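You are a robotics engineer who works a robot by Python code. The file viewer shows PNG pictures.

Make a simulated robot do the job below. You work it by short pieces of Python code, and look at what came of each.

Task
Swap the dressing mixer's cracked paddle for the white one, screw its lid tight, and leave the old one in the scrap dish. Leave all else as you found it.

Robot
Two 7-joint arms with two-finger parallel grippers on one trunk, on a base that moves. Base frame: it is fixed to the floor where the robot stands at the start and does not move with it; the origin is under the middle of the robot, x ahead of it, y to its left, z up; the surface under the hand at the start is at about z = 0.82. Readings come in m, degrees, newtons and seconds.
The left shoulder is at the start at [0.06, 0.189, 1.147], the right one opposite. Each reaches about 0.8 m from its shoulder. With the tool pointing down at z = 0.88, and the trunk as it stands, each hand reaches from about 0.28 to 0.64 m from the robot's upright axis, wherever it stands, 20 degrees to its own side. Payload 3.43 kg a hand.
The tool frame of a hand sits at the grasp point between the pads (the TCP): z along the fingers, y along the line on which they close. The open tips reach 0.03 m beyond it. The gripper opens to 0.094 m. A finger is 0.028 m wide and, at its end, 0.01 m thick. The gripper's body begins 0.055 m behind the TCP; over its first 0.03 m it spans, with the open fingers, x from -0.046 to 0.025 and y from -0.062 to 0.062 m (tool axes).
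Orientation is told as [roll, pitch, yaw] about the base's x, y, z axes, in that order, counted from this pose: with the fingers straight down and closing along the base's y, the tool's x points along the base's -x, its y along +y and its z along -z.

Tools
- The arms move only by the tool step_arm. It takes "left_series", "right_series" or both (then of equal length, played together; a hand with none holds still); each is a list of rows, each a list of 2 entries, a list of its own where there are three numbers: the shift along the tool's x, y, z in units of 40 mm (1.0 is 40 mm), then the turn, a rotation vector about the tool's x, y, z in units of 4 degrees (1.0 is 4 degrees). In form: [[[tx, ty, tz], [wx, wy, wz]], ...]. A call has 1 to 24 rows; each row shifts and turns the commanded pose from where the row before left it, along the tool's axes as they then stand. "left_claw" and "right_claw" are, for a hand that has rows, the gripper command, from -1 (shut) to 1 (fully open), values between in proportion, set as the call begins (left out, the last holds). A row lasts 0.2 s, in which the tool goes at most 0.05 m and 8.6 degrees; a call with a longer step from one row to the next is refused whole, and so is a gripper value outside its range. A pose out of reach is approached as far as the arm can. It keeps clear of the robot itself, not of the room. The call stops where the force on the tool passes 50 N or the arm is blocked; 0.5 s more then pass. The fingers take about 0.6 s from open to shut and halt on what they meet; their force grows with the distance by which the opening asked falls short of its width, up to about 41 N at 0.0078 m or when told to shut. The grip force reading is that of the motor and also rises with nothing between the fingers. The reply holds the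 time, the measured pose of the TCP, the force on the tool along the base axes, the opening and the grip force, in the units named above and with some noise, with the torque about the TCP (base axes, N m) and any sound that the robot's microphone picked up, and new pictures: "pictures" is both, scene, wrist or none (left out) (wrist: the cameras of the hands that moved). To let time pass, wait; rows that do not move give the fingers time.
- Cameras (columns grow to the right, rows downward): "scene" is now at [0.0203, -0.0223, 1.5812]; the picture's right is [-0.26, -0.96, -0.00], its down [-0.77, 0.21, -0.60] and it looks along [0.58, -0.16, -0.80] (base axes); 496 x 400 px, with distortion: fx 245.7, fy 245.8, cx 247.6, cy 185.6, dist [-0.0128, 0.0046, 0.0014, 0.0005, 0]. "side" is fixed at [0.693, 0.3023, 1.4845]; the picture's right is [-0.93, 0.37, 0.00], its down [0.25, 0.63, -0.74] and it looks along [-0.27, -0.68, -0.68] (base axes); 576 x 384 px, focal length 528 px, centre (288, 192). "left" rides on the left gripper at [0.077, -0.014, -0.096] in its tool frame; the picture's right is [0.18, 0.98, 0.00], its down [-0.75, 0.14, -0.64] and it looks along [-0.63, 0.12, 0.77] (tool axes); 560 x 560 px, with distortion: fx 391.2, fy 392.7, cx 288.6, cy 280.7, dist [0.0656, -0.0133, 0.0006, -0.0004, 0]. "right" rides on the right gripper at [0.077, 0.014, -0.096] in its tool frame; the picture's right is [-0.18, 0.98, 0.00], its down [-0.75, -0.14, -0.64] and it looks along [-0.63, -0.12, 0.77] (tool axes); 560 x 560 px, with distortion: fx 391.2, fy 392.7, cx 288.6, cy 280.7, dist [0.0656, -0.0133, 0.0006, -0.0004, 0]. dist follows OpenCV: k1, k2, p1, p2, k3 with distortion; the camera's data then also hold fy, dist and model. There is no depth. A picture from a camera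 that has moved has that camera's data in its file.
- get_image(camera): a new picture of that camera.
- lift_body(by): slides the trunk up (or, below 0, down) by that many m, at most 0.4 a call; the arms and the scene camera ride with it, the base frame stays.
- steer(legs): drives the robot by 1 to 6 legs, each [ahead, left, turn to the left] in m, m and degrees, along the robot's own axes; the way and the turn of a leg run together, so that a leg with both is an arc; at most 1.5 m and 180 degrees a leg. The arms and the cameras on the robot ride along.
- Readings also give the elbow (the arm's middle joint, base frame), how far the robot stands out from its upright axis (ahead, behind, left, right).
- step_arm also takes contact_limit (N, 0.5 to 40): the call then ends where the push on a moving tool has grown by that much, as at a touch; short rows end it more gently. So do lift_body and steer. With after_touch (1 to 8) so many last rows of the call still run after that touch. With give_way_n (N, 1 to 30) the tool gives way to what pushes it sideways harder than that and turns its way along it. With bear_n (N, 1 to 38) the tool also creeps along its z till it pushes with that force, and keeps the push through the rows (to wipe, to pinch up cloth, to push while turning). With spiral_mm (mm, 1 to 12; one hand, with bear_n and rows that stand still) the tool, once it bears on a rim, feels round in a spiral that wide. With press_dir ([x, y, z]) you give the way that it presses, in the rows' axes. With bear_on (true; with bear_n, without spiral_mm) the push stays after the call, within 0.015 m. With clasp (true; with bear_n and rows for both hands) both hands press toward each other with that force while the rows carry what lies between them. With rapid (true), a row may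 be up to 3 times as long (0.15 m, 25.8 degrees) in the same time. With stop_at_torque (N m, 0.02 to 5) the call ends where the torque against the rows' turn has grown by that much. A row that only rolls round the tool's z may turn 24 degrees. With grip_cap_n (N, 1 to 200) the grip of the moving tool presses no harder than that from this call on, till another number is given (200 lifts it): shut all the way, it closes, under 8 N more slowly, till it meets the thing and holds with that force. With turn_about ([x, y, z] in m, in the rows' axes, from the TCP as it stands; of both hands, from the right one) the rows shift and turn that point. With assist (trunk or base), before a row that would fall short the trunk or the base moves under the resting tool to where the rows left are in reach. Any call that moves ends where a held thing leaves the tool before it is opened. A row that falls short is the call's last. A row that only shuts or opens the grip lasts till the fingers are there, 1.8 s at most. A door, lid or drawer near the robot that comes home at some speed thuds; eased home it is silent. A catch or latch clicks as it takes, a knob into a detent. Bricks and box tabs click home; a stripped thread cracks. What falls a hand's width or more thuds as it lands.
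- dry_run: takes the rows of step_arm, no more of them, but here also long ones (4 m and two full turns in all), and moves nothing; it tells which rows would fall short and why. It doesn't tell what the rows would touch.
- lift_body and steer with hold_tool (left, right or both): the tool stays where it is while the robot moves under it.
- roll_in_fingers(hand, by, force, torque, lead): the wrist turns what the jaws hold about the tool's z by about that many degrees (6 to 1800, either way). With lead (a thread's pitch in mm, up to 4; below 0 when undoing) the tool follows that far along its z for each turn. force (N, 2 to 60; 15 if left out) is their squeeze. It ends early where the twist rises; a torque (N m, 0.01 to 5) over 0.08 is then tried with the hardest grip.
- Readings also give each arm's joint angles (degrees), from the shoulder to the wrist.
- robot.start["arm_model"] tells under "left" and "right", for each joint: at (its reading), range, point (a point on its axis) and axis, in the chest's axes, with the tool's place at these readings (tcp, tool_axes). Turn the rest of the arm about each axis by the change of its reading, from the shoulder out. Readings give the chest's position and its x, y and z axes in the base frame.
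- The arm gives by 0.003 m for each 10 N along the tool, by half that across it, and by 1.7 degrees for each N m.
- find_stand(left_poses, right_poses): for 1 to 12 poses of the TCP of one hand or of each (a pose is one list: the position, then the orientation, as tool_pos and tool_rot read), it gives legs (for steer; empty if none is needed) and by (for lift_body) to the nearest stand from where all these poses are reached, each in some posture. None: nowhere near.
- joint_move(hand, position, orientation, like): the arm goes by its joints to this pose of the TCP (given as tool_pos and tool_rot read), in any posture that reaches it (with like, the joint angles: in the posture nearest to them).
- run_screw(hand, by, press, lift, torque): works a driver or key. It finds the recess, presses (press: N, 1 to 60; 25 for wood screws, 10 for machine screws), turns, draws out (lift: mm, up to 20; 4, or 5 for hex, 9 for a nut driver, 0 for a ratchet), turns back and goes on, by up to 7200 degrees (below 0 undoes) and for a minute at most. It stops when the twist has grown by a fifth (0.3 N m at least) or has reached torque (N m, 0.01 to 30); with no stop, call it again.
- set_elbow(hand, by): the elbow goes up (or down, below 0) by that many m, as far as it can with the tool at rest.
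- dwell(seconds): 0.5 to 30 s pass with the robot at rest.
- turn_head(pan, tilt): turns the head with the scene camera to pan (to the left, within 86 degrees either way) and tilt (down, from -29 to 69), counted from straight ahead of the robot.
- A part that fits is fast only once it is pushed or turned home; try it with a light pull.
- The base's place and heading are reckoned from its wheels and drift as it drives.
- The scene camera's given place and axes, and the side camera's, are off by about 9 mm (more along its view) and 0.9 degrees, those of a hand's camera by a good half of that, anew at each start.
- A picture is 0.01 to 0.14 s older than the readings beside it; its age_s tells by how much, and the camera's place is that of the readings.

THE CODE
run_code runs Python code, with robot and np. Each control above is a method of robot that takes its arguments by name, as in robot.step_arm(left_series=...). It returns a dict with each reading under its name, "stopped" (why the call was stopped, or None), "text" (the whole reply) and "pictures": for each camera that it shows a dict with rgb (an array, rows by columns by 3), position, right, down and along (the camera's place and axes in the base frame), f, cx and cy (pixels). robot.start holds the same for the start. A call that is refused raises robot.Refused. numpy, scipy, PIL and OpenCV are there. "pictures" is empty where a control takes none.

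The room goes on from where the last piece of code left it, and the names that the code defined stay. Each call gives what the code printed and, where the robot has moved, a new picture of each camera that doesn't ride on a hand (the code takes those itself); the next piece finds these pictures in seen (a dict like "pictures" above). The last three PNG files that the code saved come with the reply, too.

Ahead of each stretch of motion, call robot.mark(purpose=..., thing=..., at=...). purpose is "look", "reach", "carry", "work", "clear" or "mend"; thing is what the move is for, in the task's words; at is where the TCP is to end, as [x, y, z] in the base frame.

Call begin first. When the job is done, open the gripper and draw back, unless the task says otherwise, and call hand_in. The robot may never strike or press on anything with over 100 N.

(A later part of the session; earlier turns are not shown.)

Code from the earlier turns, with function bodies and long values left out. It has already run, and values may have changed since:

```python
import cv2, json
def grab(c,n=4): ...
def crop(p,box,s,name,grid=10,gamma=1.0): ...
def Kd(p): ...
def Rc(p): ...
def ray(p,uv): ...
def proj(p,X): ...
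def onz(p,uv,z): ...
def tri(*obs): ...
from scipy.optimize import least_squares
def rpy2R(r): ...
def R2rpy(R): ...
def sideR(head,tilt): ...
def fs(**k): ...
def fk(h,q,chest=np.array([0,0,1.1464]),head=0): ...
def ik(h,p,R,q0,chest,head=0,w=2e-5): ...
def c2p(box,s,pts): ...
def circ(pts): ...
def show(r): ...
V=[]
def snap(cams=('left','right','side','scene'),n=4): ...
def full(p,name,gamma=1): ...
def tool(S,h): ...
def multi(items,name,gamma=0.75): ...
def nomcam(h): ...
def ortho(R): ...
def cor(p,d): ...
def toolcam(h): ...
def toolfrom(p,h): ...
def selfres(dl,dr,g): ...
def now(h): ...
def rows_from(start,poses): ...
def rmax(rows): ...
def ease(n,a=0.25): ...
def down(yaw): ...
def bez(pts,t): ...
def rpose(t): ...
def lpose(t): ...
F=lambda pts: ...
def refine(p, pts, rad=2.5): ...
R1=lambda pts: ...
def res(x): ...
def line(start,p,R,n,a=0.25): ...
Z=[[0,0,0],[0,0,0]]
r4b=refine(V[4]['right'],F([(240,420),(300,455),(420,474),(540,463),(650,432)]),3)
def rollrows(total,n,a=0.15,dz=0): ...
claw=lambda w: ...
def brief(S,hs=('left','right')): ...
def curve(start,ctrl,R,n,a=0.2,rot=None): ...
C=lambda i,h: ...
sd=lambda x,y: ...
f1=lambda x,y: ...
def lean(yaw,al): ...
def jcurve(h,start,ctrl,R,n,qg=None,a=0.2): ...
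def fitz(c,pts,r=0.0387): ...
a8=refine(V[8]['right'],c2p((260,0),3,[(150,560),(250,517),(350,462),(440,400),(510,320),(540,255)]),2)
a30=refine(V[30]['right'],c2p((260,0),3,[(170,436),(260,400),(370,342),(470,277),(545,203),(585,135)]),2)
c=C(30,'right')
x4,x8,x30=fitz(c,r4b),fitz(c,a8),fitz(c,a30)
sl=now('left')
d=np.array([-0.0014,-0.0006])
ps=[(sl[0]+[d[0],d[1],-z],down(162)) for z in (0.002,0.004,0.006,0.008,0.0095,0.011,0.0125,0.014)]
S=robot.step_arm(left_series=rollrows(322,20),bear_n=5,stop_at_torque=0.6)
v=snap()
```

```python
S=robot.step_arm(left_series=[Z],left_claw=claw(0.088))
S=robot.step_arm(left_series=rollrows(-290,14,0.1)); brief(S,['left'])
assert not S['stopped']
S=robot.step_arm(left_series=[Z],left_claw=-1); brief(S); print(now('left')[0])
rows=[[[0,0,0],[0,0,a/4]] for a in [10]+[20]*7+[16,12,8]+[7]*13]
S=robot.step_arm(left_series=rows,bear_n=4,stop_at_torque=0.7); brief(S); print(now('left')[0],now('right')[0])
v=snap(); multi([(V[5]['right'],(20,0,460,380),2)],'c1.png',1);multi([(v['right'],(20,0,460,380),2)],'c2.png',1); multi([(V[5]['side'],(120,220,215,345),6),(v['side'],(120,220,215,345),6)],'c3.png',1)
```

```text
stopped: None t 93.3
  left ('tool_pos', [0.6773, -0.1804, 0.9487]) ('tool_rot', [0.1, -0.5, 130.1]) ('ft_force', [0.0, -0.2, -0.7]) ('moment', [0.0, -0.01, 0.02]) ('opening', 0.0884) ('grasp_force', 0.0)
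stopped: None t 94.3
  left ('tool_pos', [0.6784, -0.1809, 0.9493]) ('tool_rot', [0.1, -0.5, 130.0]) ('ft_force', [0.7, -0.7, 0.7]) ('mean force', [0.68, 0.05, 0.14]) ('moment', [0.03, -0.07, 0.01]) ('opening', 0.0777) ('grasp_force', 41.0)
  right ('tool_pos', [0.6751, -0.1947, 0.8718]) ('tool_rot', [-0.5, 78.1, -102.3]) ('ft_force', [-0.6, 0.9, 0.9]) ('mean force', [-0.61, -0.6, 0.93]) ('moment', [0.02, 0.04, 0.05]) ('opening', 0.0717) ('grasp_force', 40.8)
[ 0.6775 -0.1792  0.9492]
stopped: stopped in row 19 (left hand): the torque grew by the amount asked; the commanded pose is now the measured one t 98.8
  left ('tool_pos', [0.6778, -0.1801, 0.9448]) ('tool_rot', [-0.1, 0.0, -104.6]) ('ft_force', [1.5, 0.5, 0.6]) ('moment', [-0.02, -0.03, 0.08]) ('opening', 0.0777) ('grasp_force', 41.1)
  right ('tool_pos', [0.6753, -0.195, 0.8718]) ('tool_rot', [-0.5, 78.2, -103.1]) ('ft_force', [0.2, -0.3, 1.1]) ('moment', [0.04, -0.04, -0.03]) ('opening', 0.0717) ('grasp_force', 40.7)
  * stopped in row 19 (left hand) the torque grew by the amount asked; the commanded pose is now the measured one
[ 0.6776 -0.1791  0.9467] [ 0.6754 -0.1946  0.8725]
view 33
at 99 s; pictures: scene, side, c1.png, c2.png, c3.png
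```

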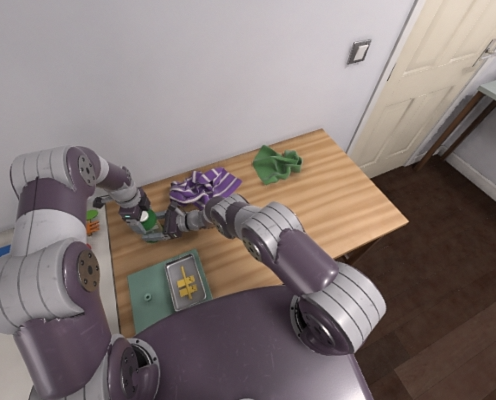

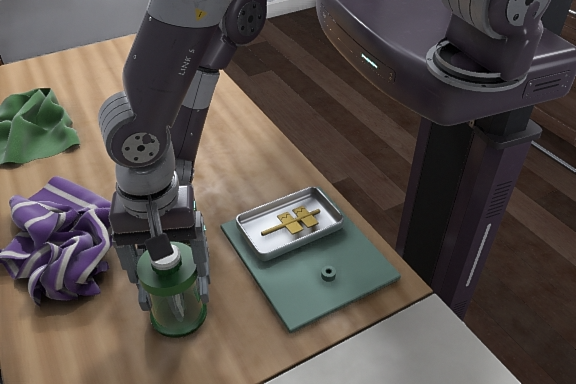

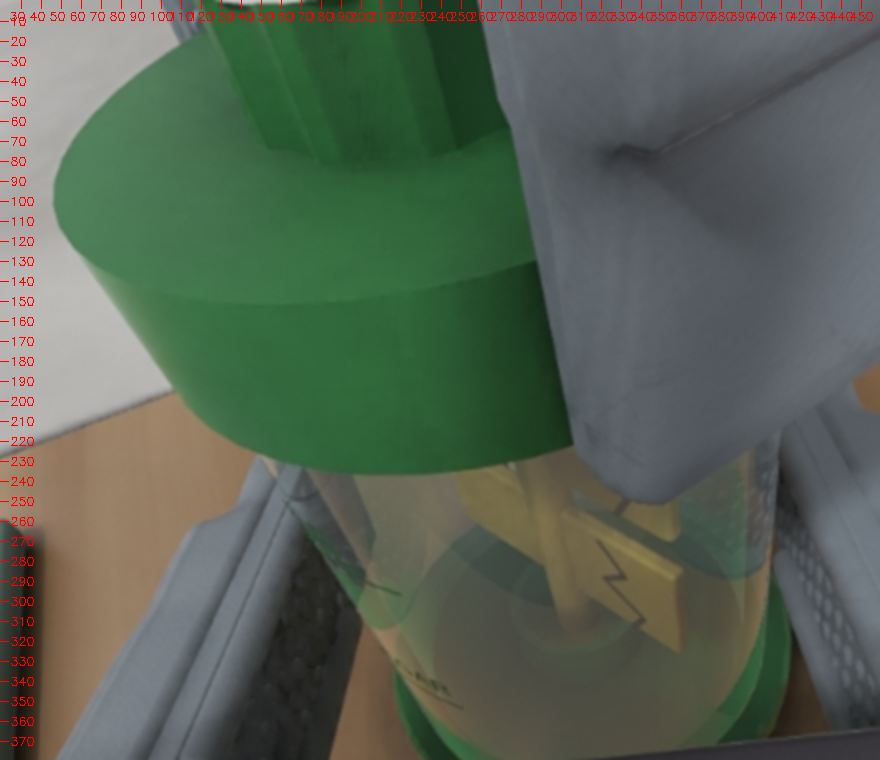

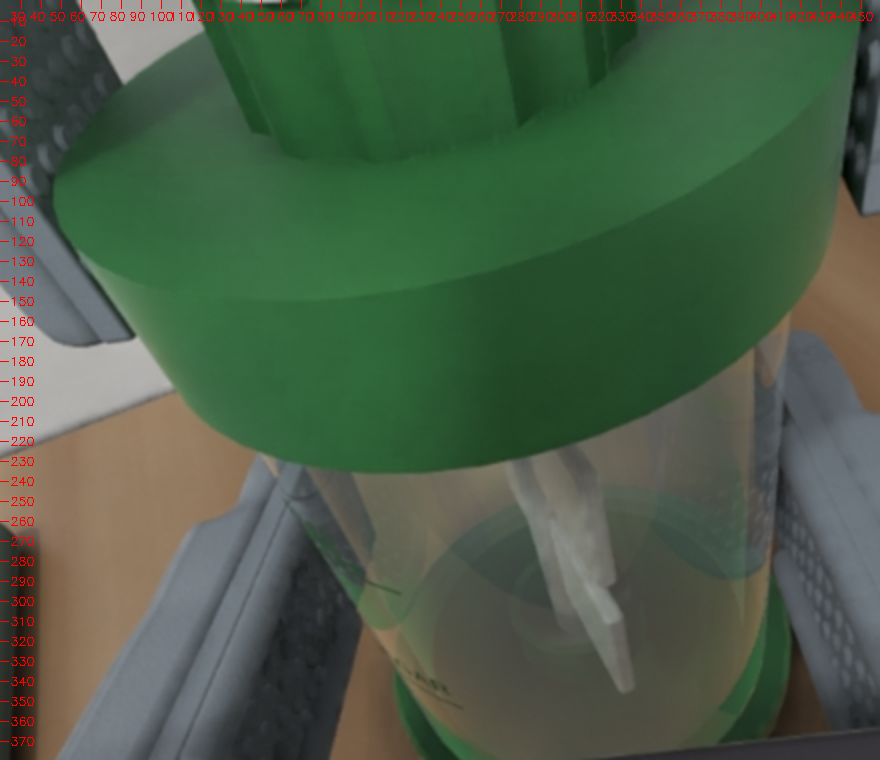

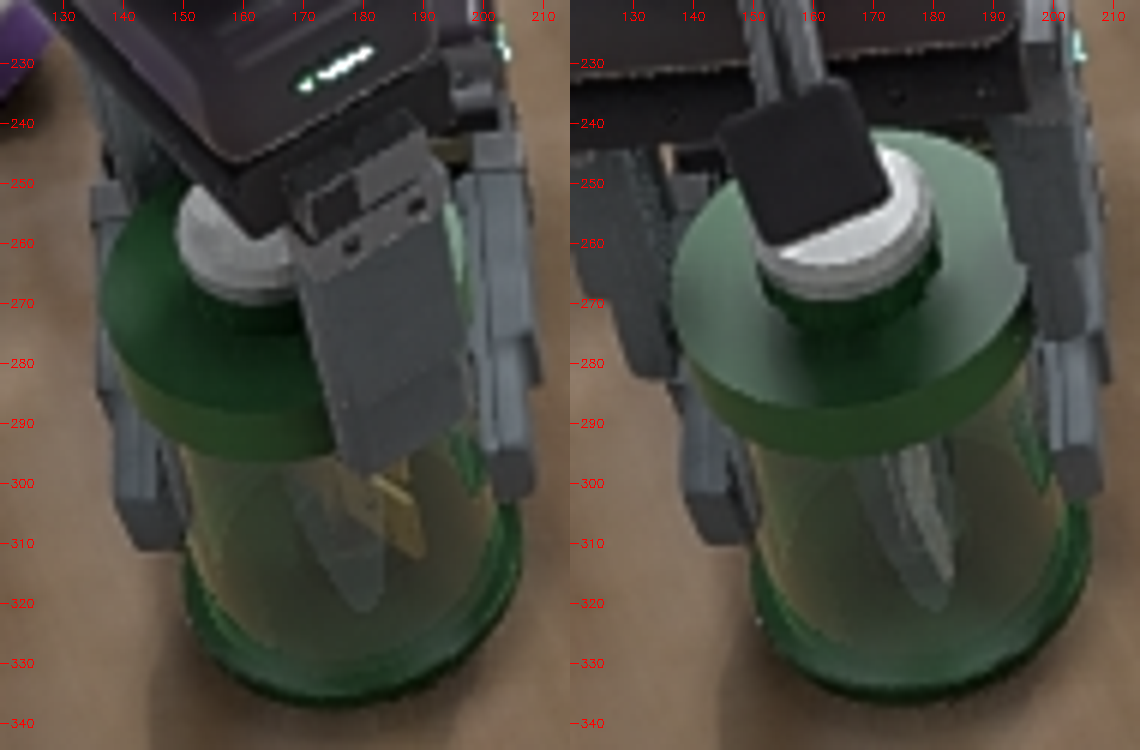

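```python
from scipy.ndimage import gaussian_filter1d
from scipy.interpolate import CubicSpline
def vedge(p,u,v0,v1,w=6):
    a=p['rgb'][v0:v1,u-w:u+w+1].astype(float).mean(1); a=gaussian_filter1d(a,0.8,axis=0)
    s=np.arange(1,v1-v0-2,0.02); g=np.linalg.norm(CubicSpline(np.arange(v1-v0),a)(s,1),axis=1); return round(v0+s[g.argmax()],2)
def lidh(i):
    p=V[i]['right']; return [vedge(p,u,215,245) for u in (190,215,240)],[vedge(p,u,125,160) for u in (140,165,190)]
for i in (3,4,5,32,33): print(i,*np.array(lidh(i)))
```

```text
3 [231.96 233.1  231.8 ] [144.88 145.22 143.62]
4 [236.   237.3  236.16] [151.34 151.54 150.2 ]
5 [236.   237.14 236.04] [151.28 151.52 150.26]
32 [225.48 226.16 224.5 ] [134.44 134.46 131.48]
33 [235.08 236.3  235.04] [149.28 150.04 148.54]
at 99 s; pictures: none, as the robot has not moved
```

```python
S=robot.step_arm(left_series=[[[0,0,0],[0,0,1.25/4]]]*4,stop_at_torque=1.2); brief(S); print(R2rpy(now('left')[1]))
v=snap(); print(*np.array(lidh(len(V)-1)))
multi([(V[33]['right'],(120,0,360,380),2),(v['right'],(120,0,360,380),2)],'c2.png',0.7)
```

```text
stopped: stopped in row 4 (left hand): the torque grew by the amount asked; the commanded pose is now the measured one t 100.2
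  left ('tool_pos', [0.6775, -0.1803, 0.9448]) ('tool_rot', [-0.1, -0.2, -106.7]) ('ft_force', [0.6, 0.8, 0.8]) ('moment', [-0.06, -0.02, 0.02]) ('opening', 0.0777) ('grasp_force', 41.0)
  right ('tool_pos', [0.6729, -0.1944, 0.8731]) ('tool_rot', [-0.4, 78.2, -105.2]) ('ft_force', [-1.2, 0.3, 0.4]) ('moment', [0.19, -0.13, -0.09]) ('opening', 0.0717) ('grasp_force', 41.0)
  * stopped in row 4 (left hand) the torque grew by the amount asked; the commanded pose is now the measured one
[   0.0487   -0.0034 -106.6317]
view 34
[235.   236.26 234.96] [149.06 150.04 148.5 ]
at 100 s; pictures: scene, side, c2.png
```

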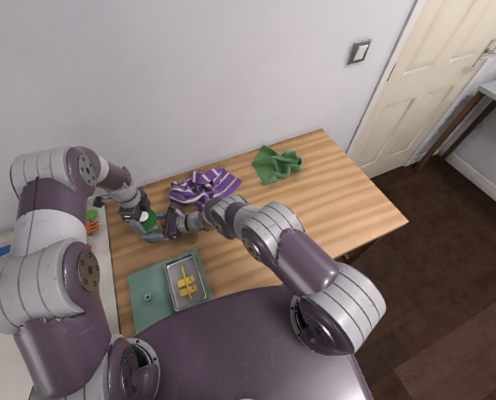

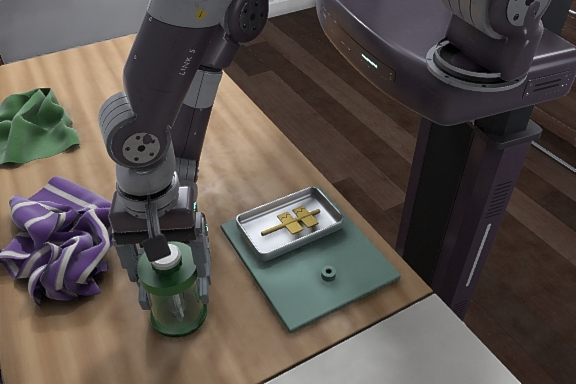

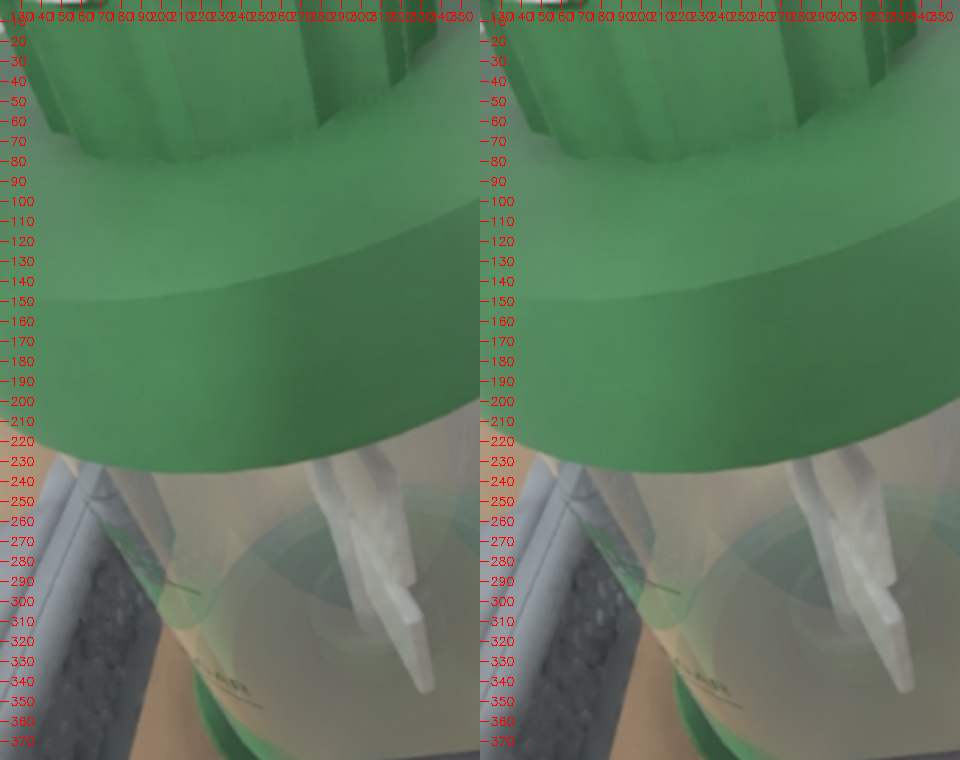

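```python
def shift(i,j,box):
    a,b=[cv2.cvtColor(V[k]['right']['rgb'][box[1]:box[3],box[0]:box[2]],cv2.COLOR_RGB2GRAY).astype(np.float32) for k in (i,j)]
    try:
        cc,Wm=cv2.findTransformECC(a,b,np.eye(2,3,dtype=np.float32),cv2.MOTION_TRANSLATION,(3,200,1e-6),None,1); return Wm[:,2].round(2),round(cc,2)
    except Exception as e: return None
for j in (6,7,8,10,31,32,33,34): print(j,shift(5,j,(222,330,256,358)),shift(5,j,(214,345,250,384)),shift(5,j,(385,315,420,366)))
for i in (4,5,7,32,33,34):
    p=V[i]['right']; 
    print(i,vedge(p,215,205,245),vedge(p,165,110,160))
for i in (4,34):
    pts=F([(200,58),(130,120),(94,195),(118,250),(200,290),(330,303),(480,288)])
    pb=F([(240,420),(300,455),(420,474),(540,463)])
    print(i,fitz(C(4,'right'),refine(V[i]['right'],pts,4),0.039),fitz(C(4,'right'),refine(V[i]['right'],pb,4),0.0387))
multi([(V[4]['right'],(110,0,340,110),5)],'c1.png',0.6);multi([(V[34]['right'],(110,0,340,110),5)],'c2.png',0.6)
multi([(V[5]['left'],(170,100,410,330),3),(V[34]['left'],(170,100,410,330),3)],'c3.png',0.6)
```

```text
6 (array([-0.06, -0.04], dtype=float32), 1.0) (array([ 0.01, -0.02], dtype=float32), 1.0) (array([0.01, 0.05], dtype=float32), 1.0)
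7 (array([-0.08, -0.06], dtype=float32), 0.99) (array([-0.06,  0.02], dtype=float32), 1.0) (array([0.01, 0.  ], dtype=float32), 1.0)
8 (array([-0.1 , -0.11], dtype=float32), 0.98) (array([-0.06, -0.01], dtype=float32), 1.0) (array([0.02, 0.02], dtype=float32), 1.0)
10 (array([-0.13, -0.12], dtype=float32), 0.98) (array([-0.03,  0.03], dtype=float32), 1.0) (array([0.  , 0.01], dtype=float32), 1.0)
31 (array([-0.37, -0.23], dtype=float32), 0.89) (array([-0.09,  0.23], dtype=float32), 0.98) (array([0.05, 0.05], dtype=float32), 1.0)
32 (array([-0.35, -0.26], dtype=float32), 0.88) (array([-0.06,  0.28], dtype=float32), 0.98) (array([ 0.06, -0.04], dtype=float32), 1.0)
33 (array([-0.43, -0.28], dtype=float32), 0.84) (array([-0.18,  0.14], dtype=float32), 0.99) (array([ 0.07, -0.08], dtype=float32), 1.0)
34 (array([-0.58, -0.26], dtype=float32), 0.82) (array([-0.31,  0.14], dtype=float32), 0.97) (array([ 0.08, -0.2 ], dtype=float32), 0.99)
4 237.3 151.54
5 237.14 151.52
7 217.16 118.38
32 226.16 134.46
33 236.3 150.04
34 236.26 150.04
4 [ 0.679  -0.1803  0.9328] [ 0.6788 -0.1804  0.9149]
34 [ 0.6793 -0.1807  0.9329] [ 0.6788 -0.1801  0.9149]
at 100 s; pictures: c1.png, c2.png, c3.png
```

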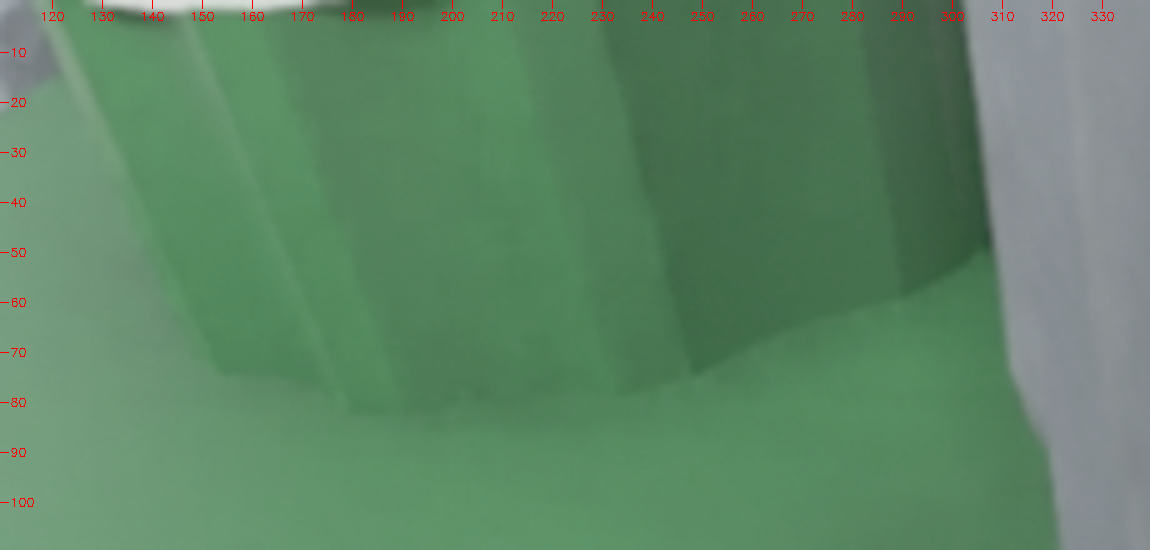

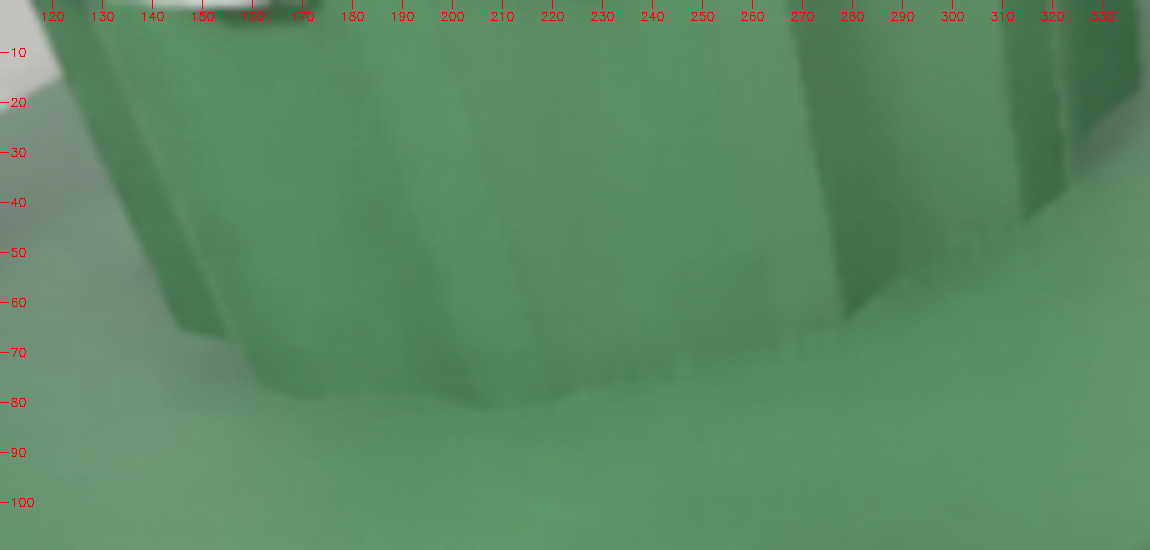

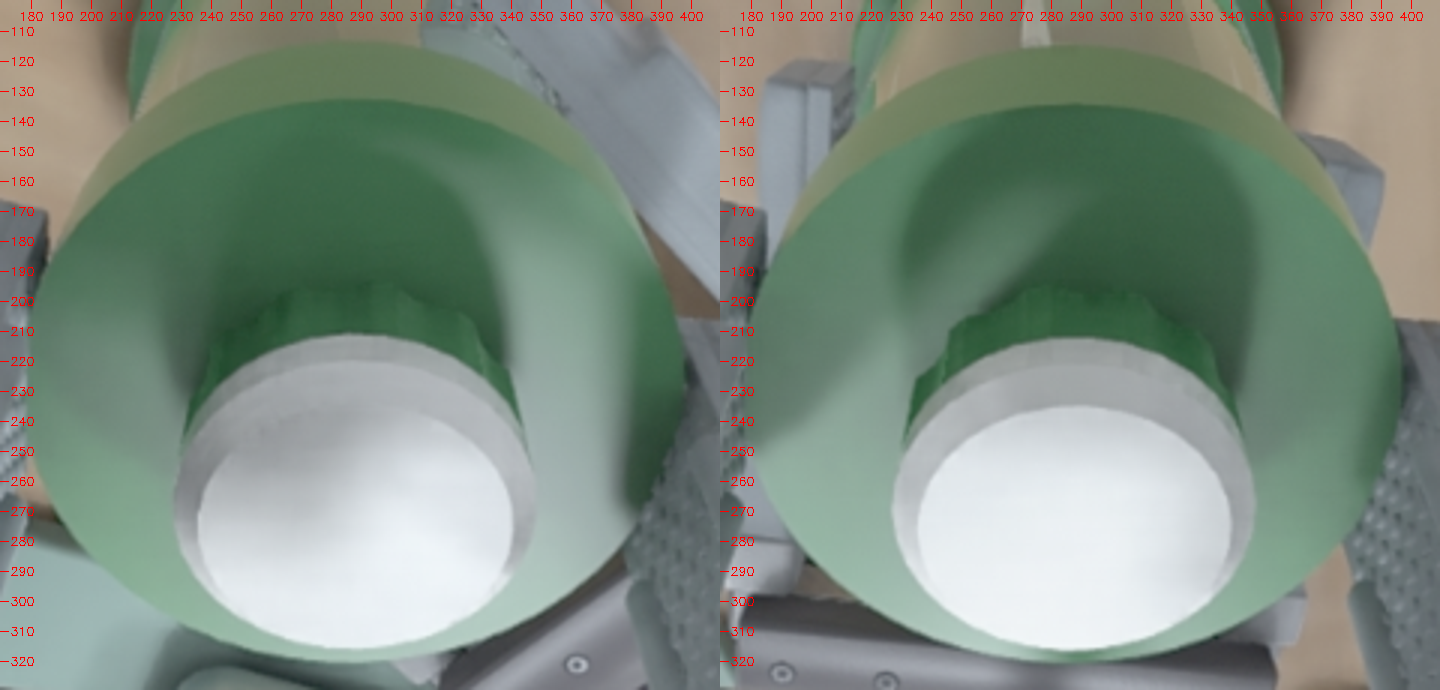

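```python
sl=now('left'); sr=now('right')
pl=line(sl,sl[0]+[0,0,0.115],sl[1],8)
pb=sr[0]-sr[1][:,2]*0.10
pr=curve(sr,[sr[0]-sr[1][:,2]*0.07,pb+[0,0,0.03]],sr[1],8)
rl=rows_from(sl,pl); rr=rows_from(sr,pr); t=robot.dry_run(left_series=rl,right_series=rr)['text']; print(t); assert 'every row' in t
robot.mark(purpose='clear',thing="dressing mixer",at=pl[-1][0].tolist())
S=robot.step_arm(left_series=[Z],right_series=[Z],left_claw=1,right_claw=1); brief(S)
assert S['left_opening']>0.09 and S['right_opening']>0.09
S=robot.step_arm(left_series=rl,right_series=rr); brief(S)
v=snap(); multi([(V[2]['right'],(130,0,410,320),2),(v['right'],(130,0,410,380),2)],'c1.png',1); full(v['left'],'c2.png'); multi([(V[0]['side'],(110,170,410,345),2),(v['side'],(110,170,410,345),2)],'c3.png',1)
```

```text
every row is in reach
stopped: None t 101.0
  left ('tool_pos', [0.6782, -0.1805, 0.9447]) ('tool_rot', [-0.1, -0.3, -106.7]) ('ft_force', [-0.1, 0.7, 0.0]) ('mean force', [0.21, -0.14, 0.27]) ('moment', [0.01, 0.01, 0.03]) ('opening', 0.0939) ('grasp_force', 0.2)
  right ('tool_pos', [0.675, -0.1943, 0.8716]) ('tool_rot', [-0.6, 78.1, -105.2]) ('ft_force', [-0.9, 0.0, 0.8]) ('mean force', [-0.15, 0.19, 0.59]) ('moment', [0.03, 0.02, 0.01]) ('opening', 0.0937) ('grasp_force', 0.0)
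stopped: None t 103.1
  left ('tool_pos', [0.6779, -0.1808, 1.0613]) ('tool_rot', [-0.1, -0.2, -106.7]) ('ft_force', [-0.5, -0.6, 0.2]) ('moment', [0.01, 0.0, 0.0]) ('opening', 0.0939) ('grasp_force', 0.1)
  right ('tool_pos', [0.6497, -0.2901, 0.9229]) ('tool_rot', [-0.6, 78.1, -105.4]) ('ft_force', [0.2, -0.8, 0.1]) ('moment', [-0.01, -0.02, -0.01]) ('opening', 0.0937) ('grasp_force', 0.0)
view 35
at 103 s; pictures: scene, side, c1.png, c2.png, c3.png
```

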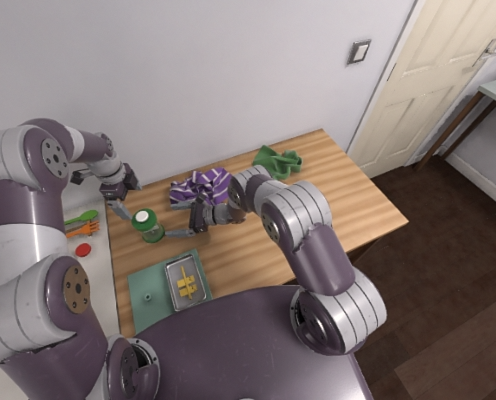

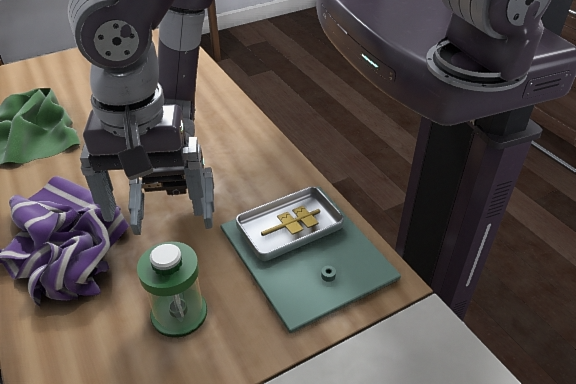

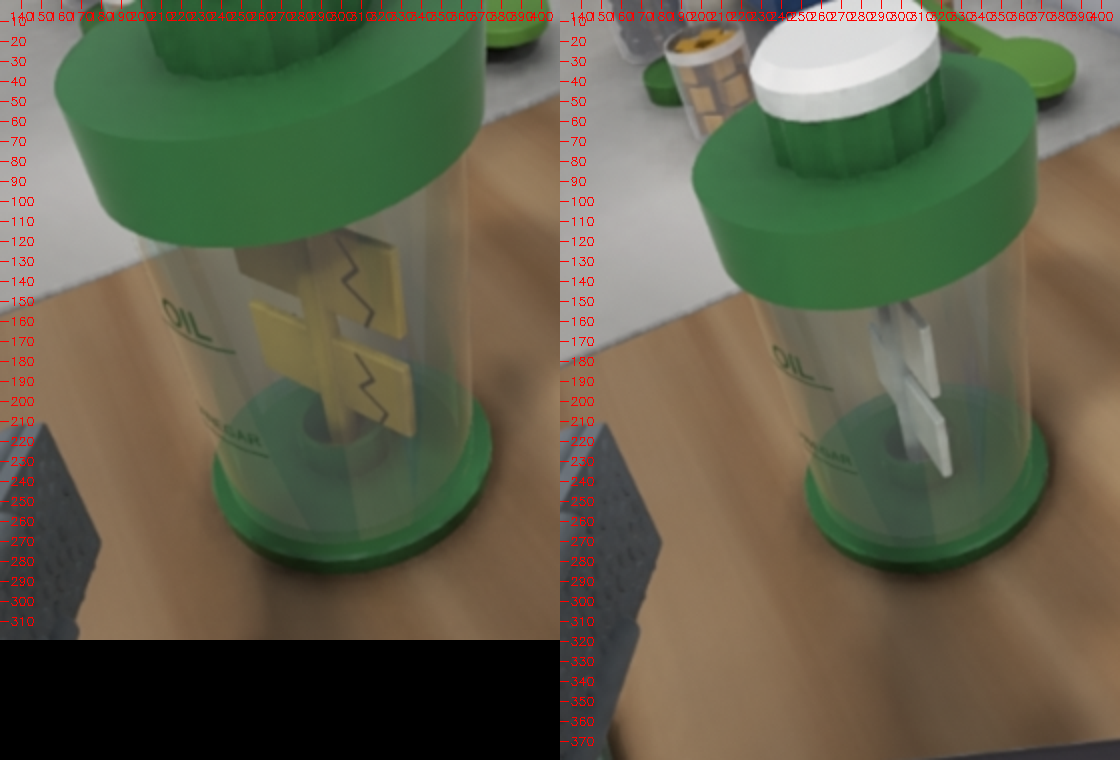

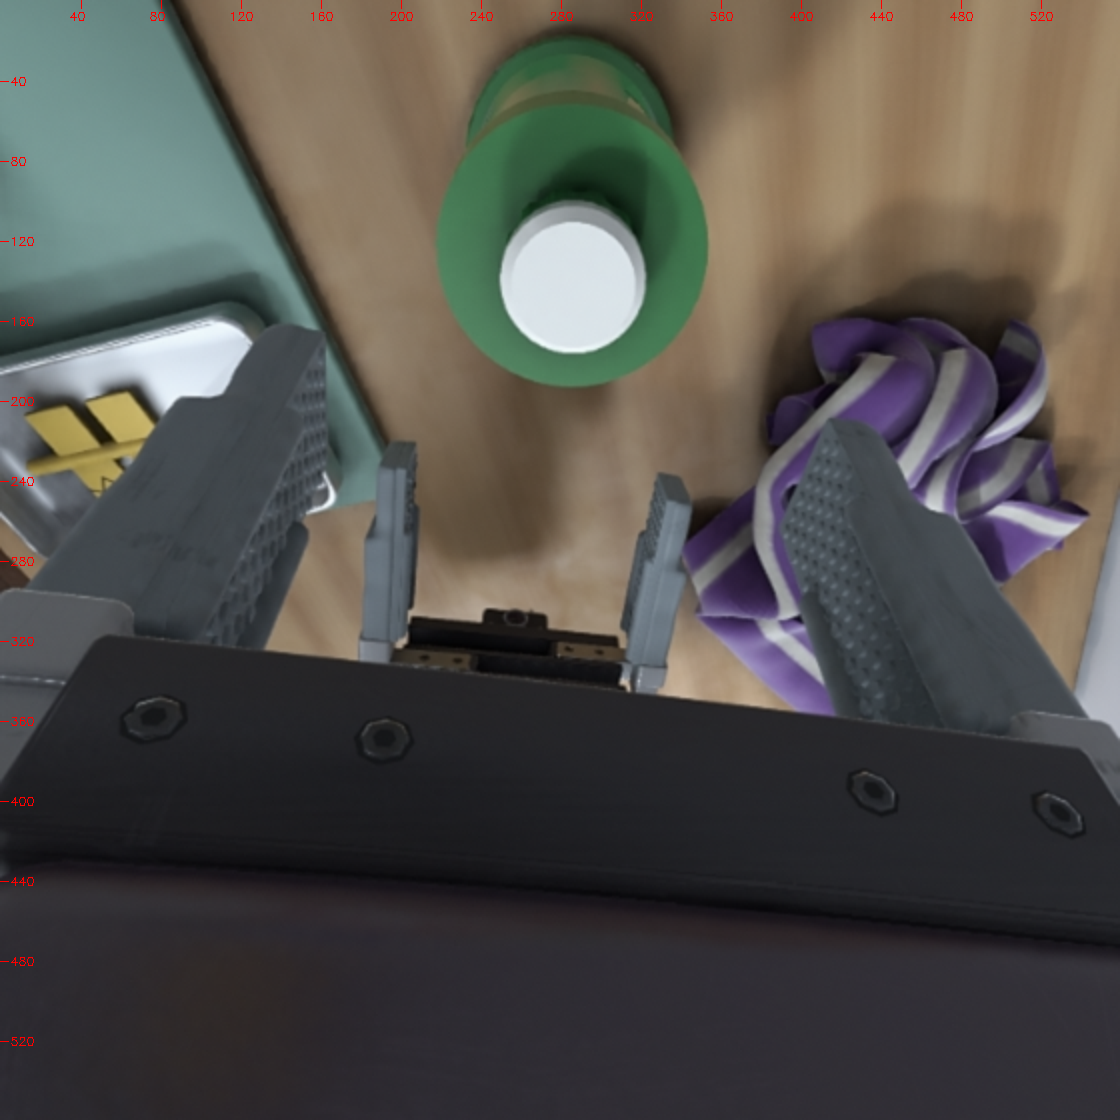

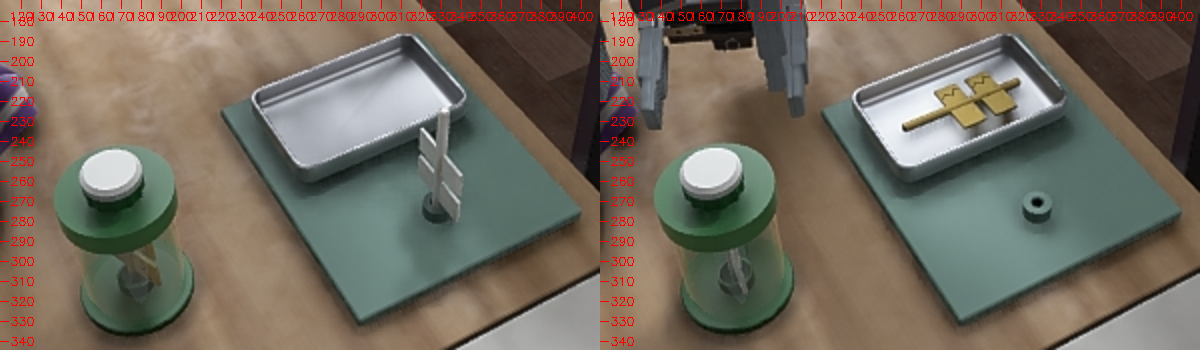

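Request:
hand_in()

```text
Handed in.
```

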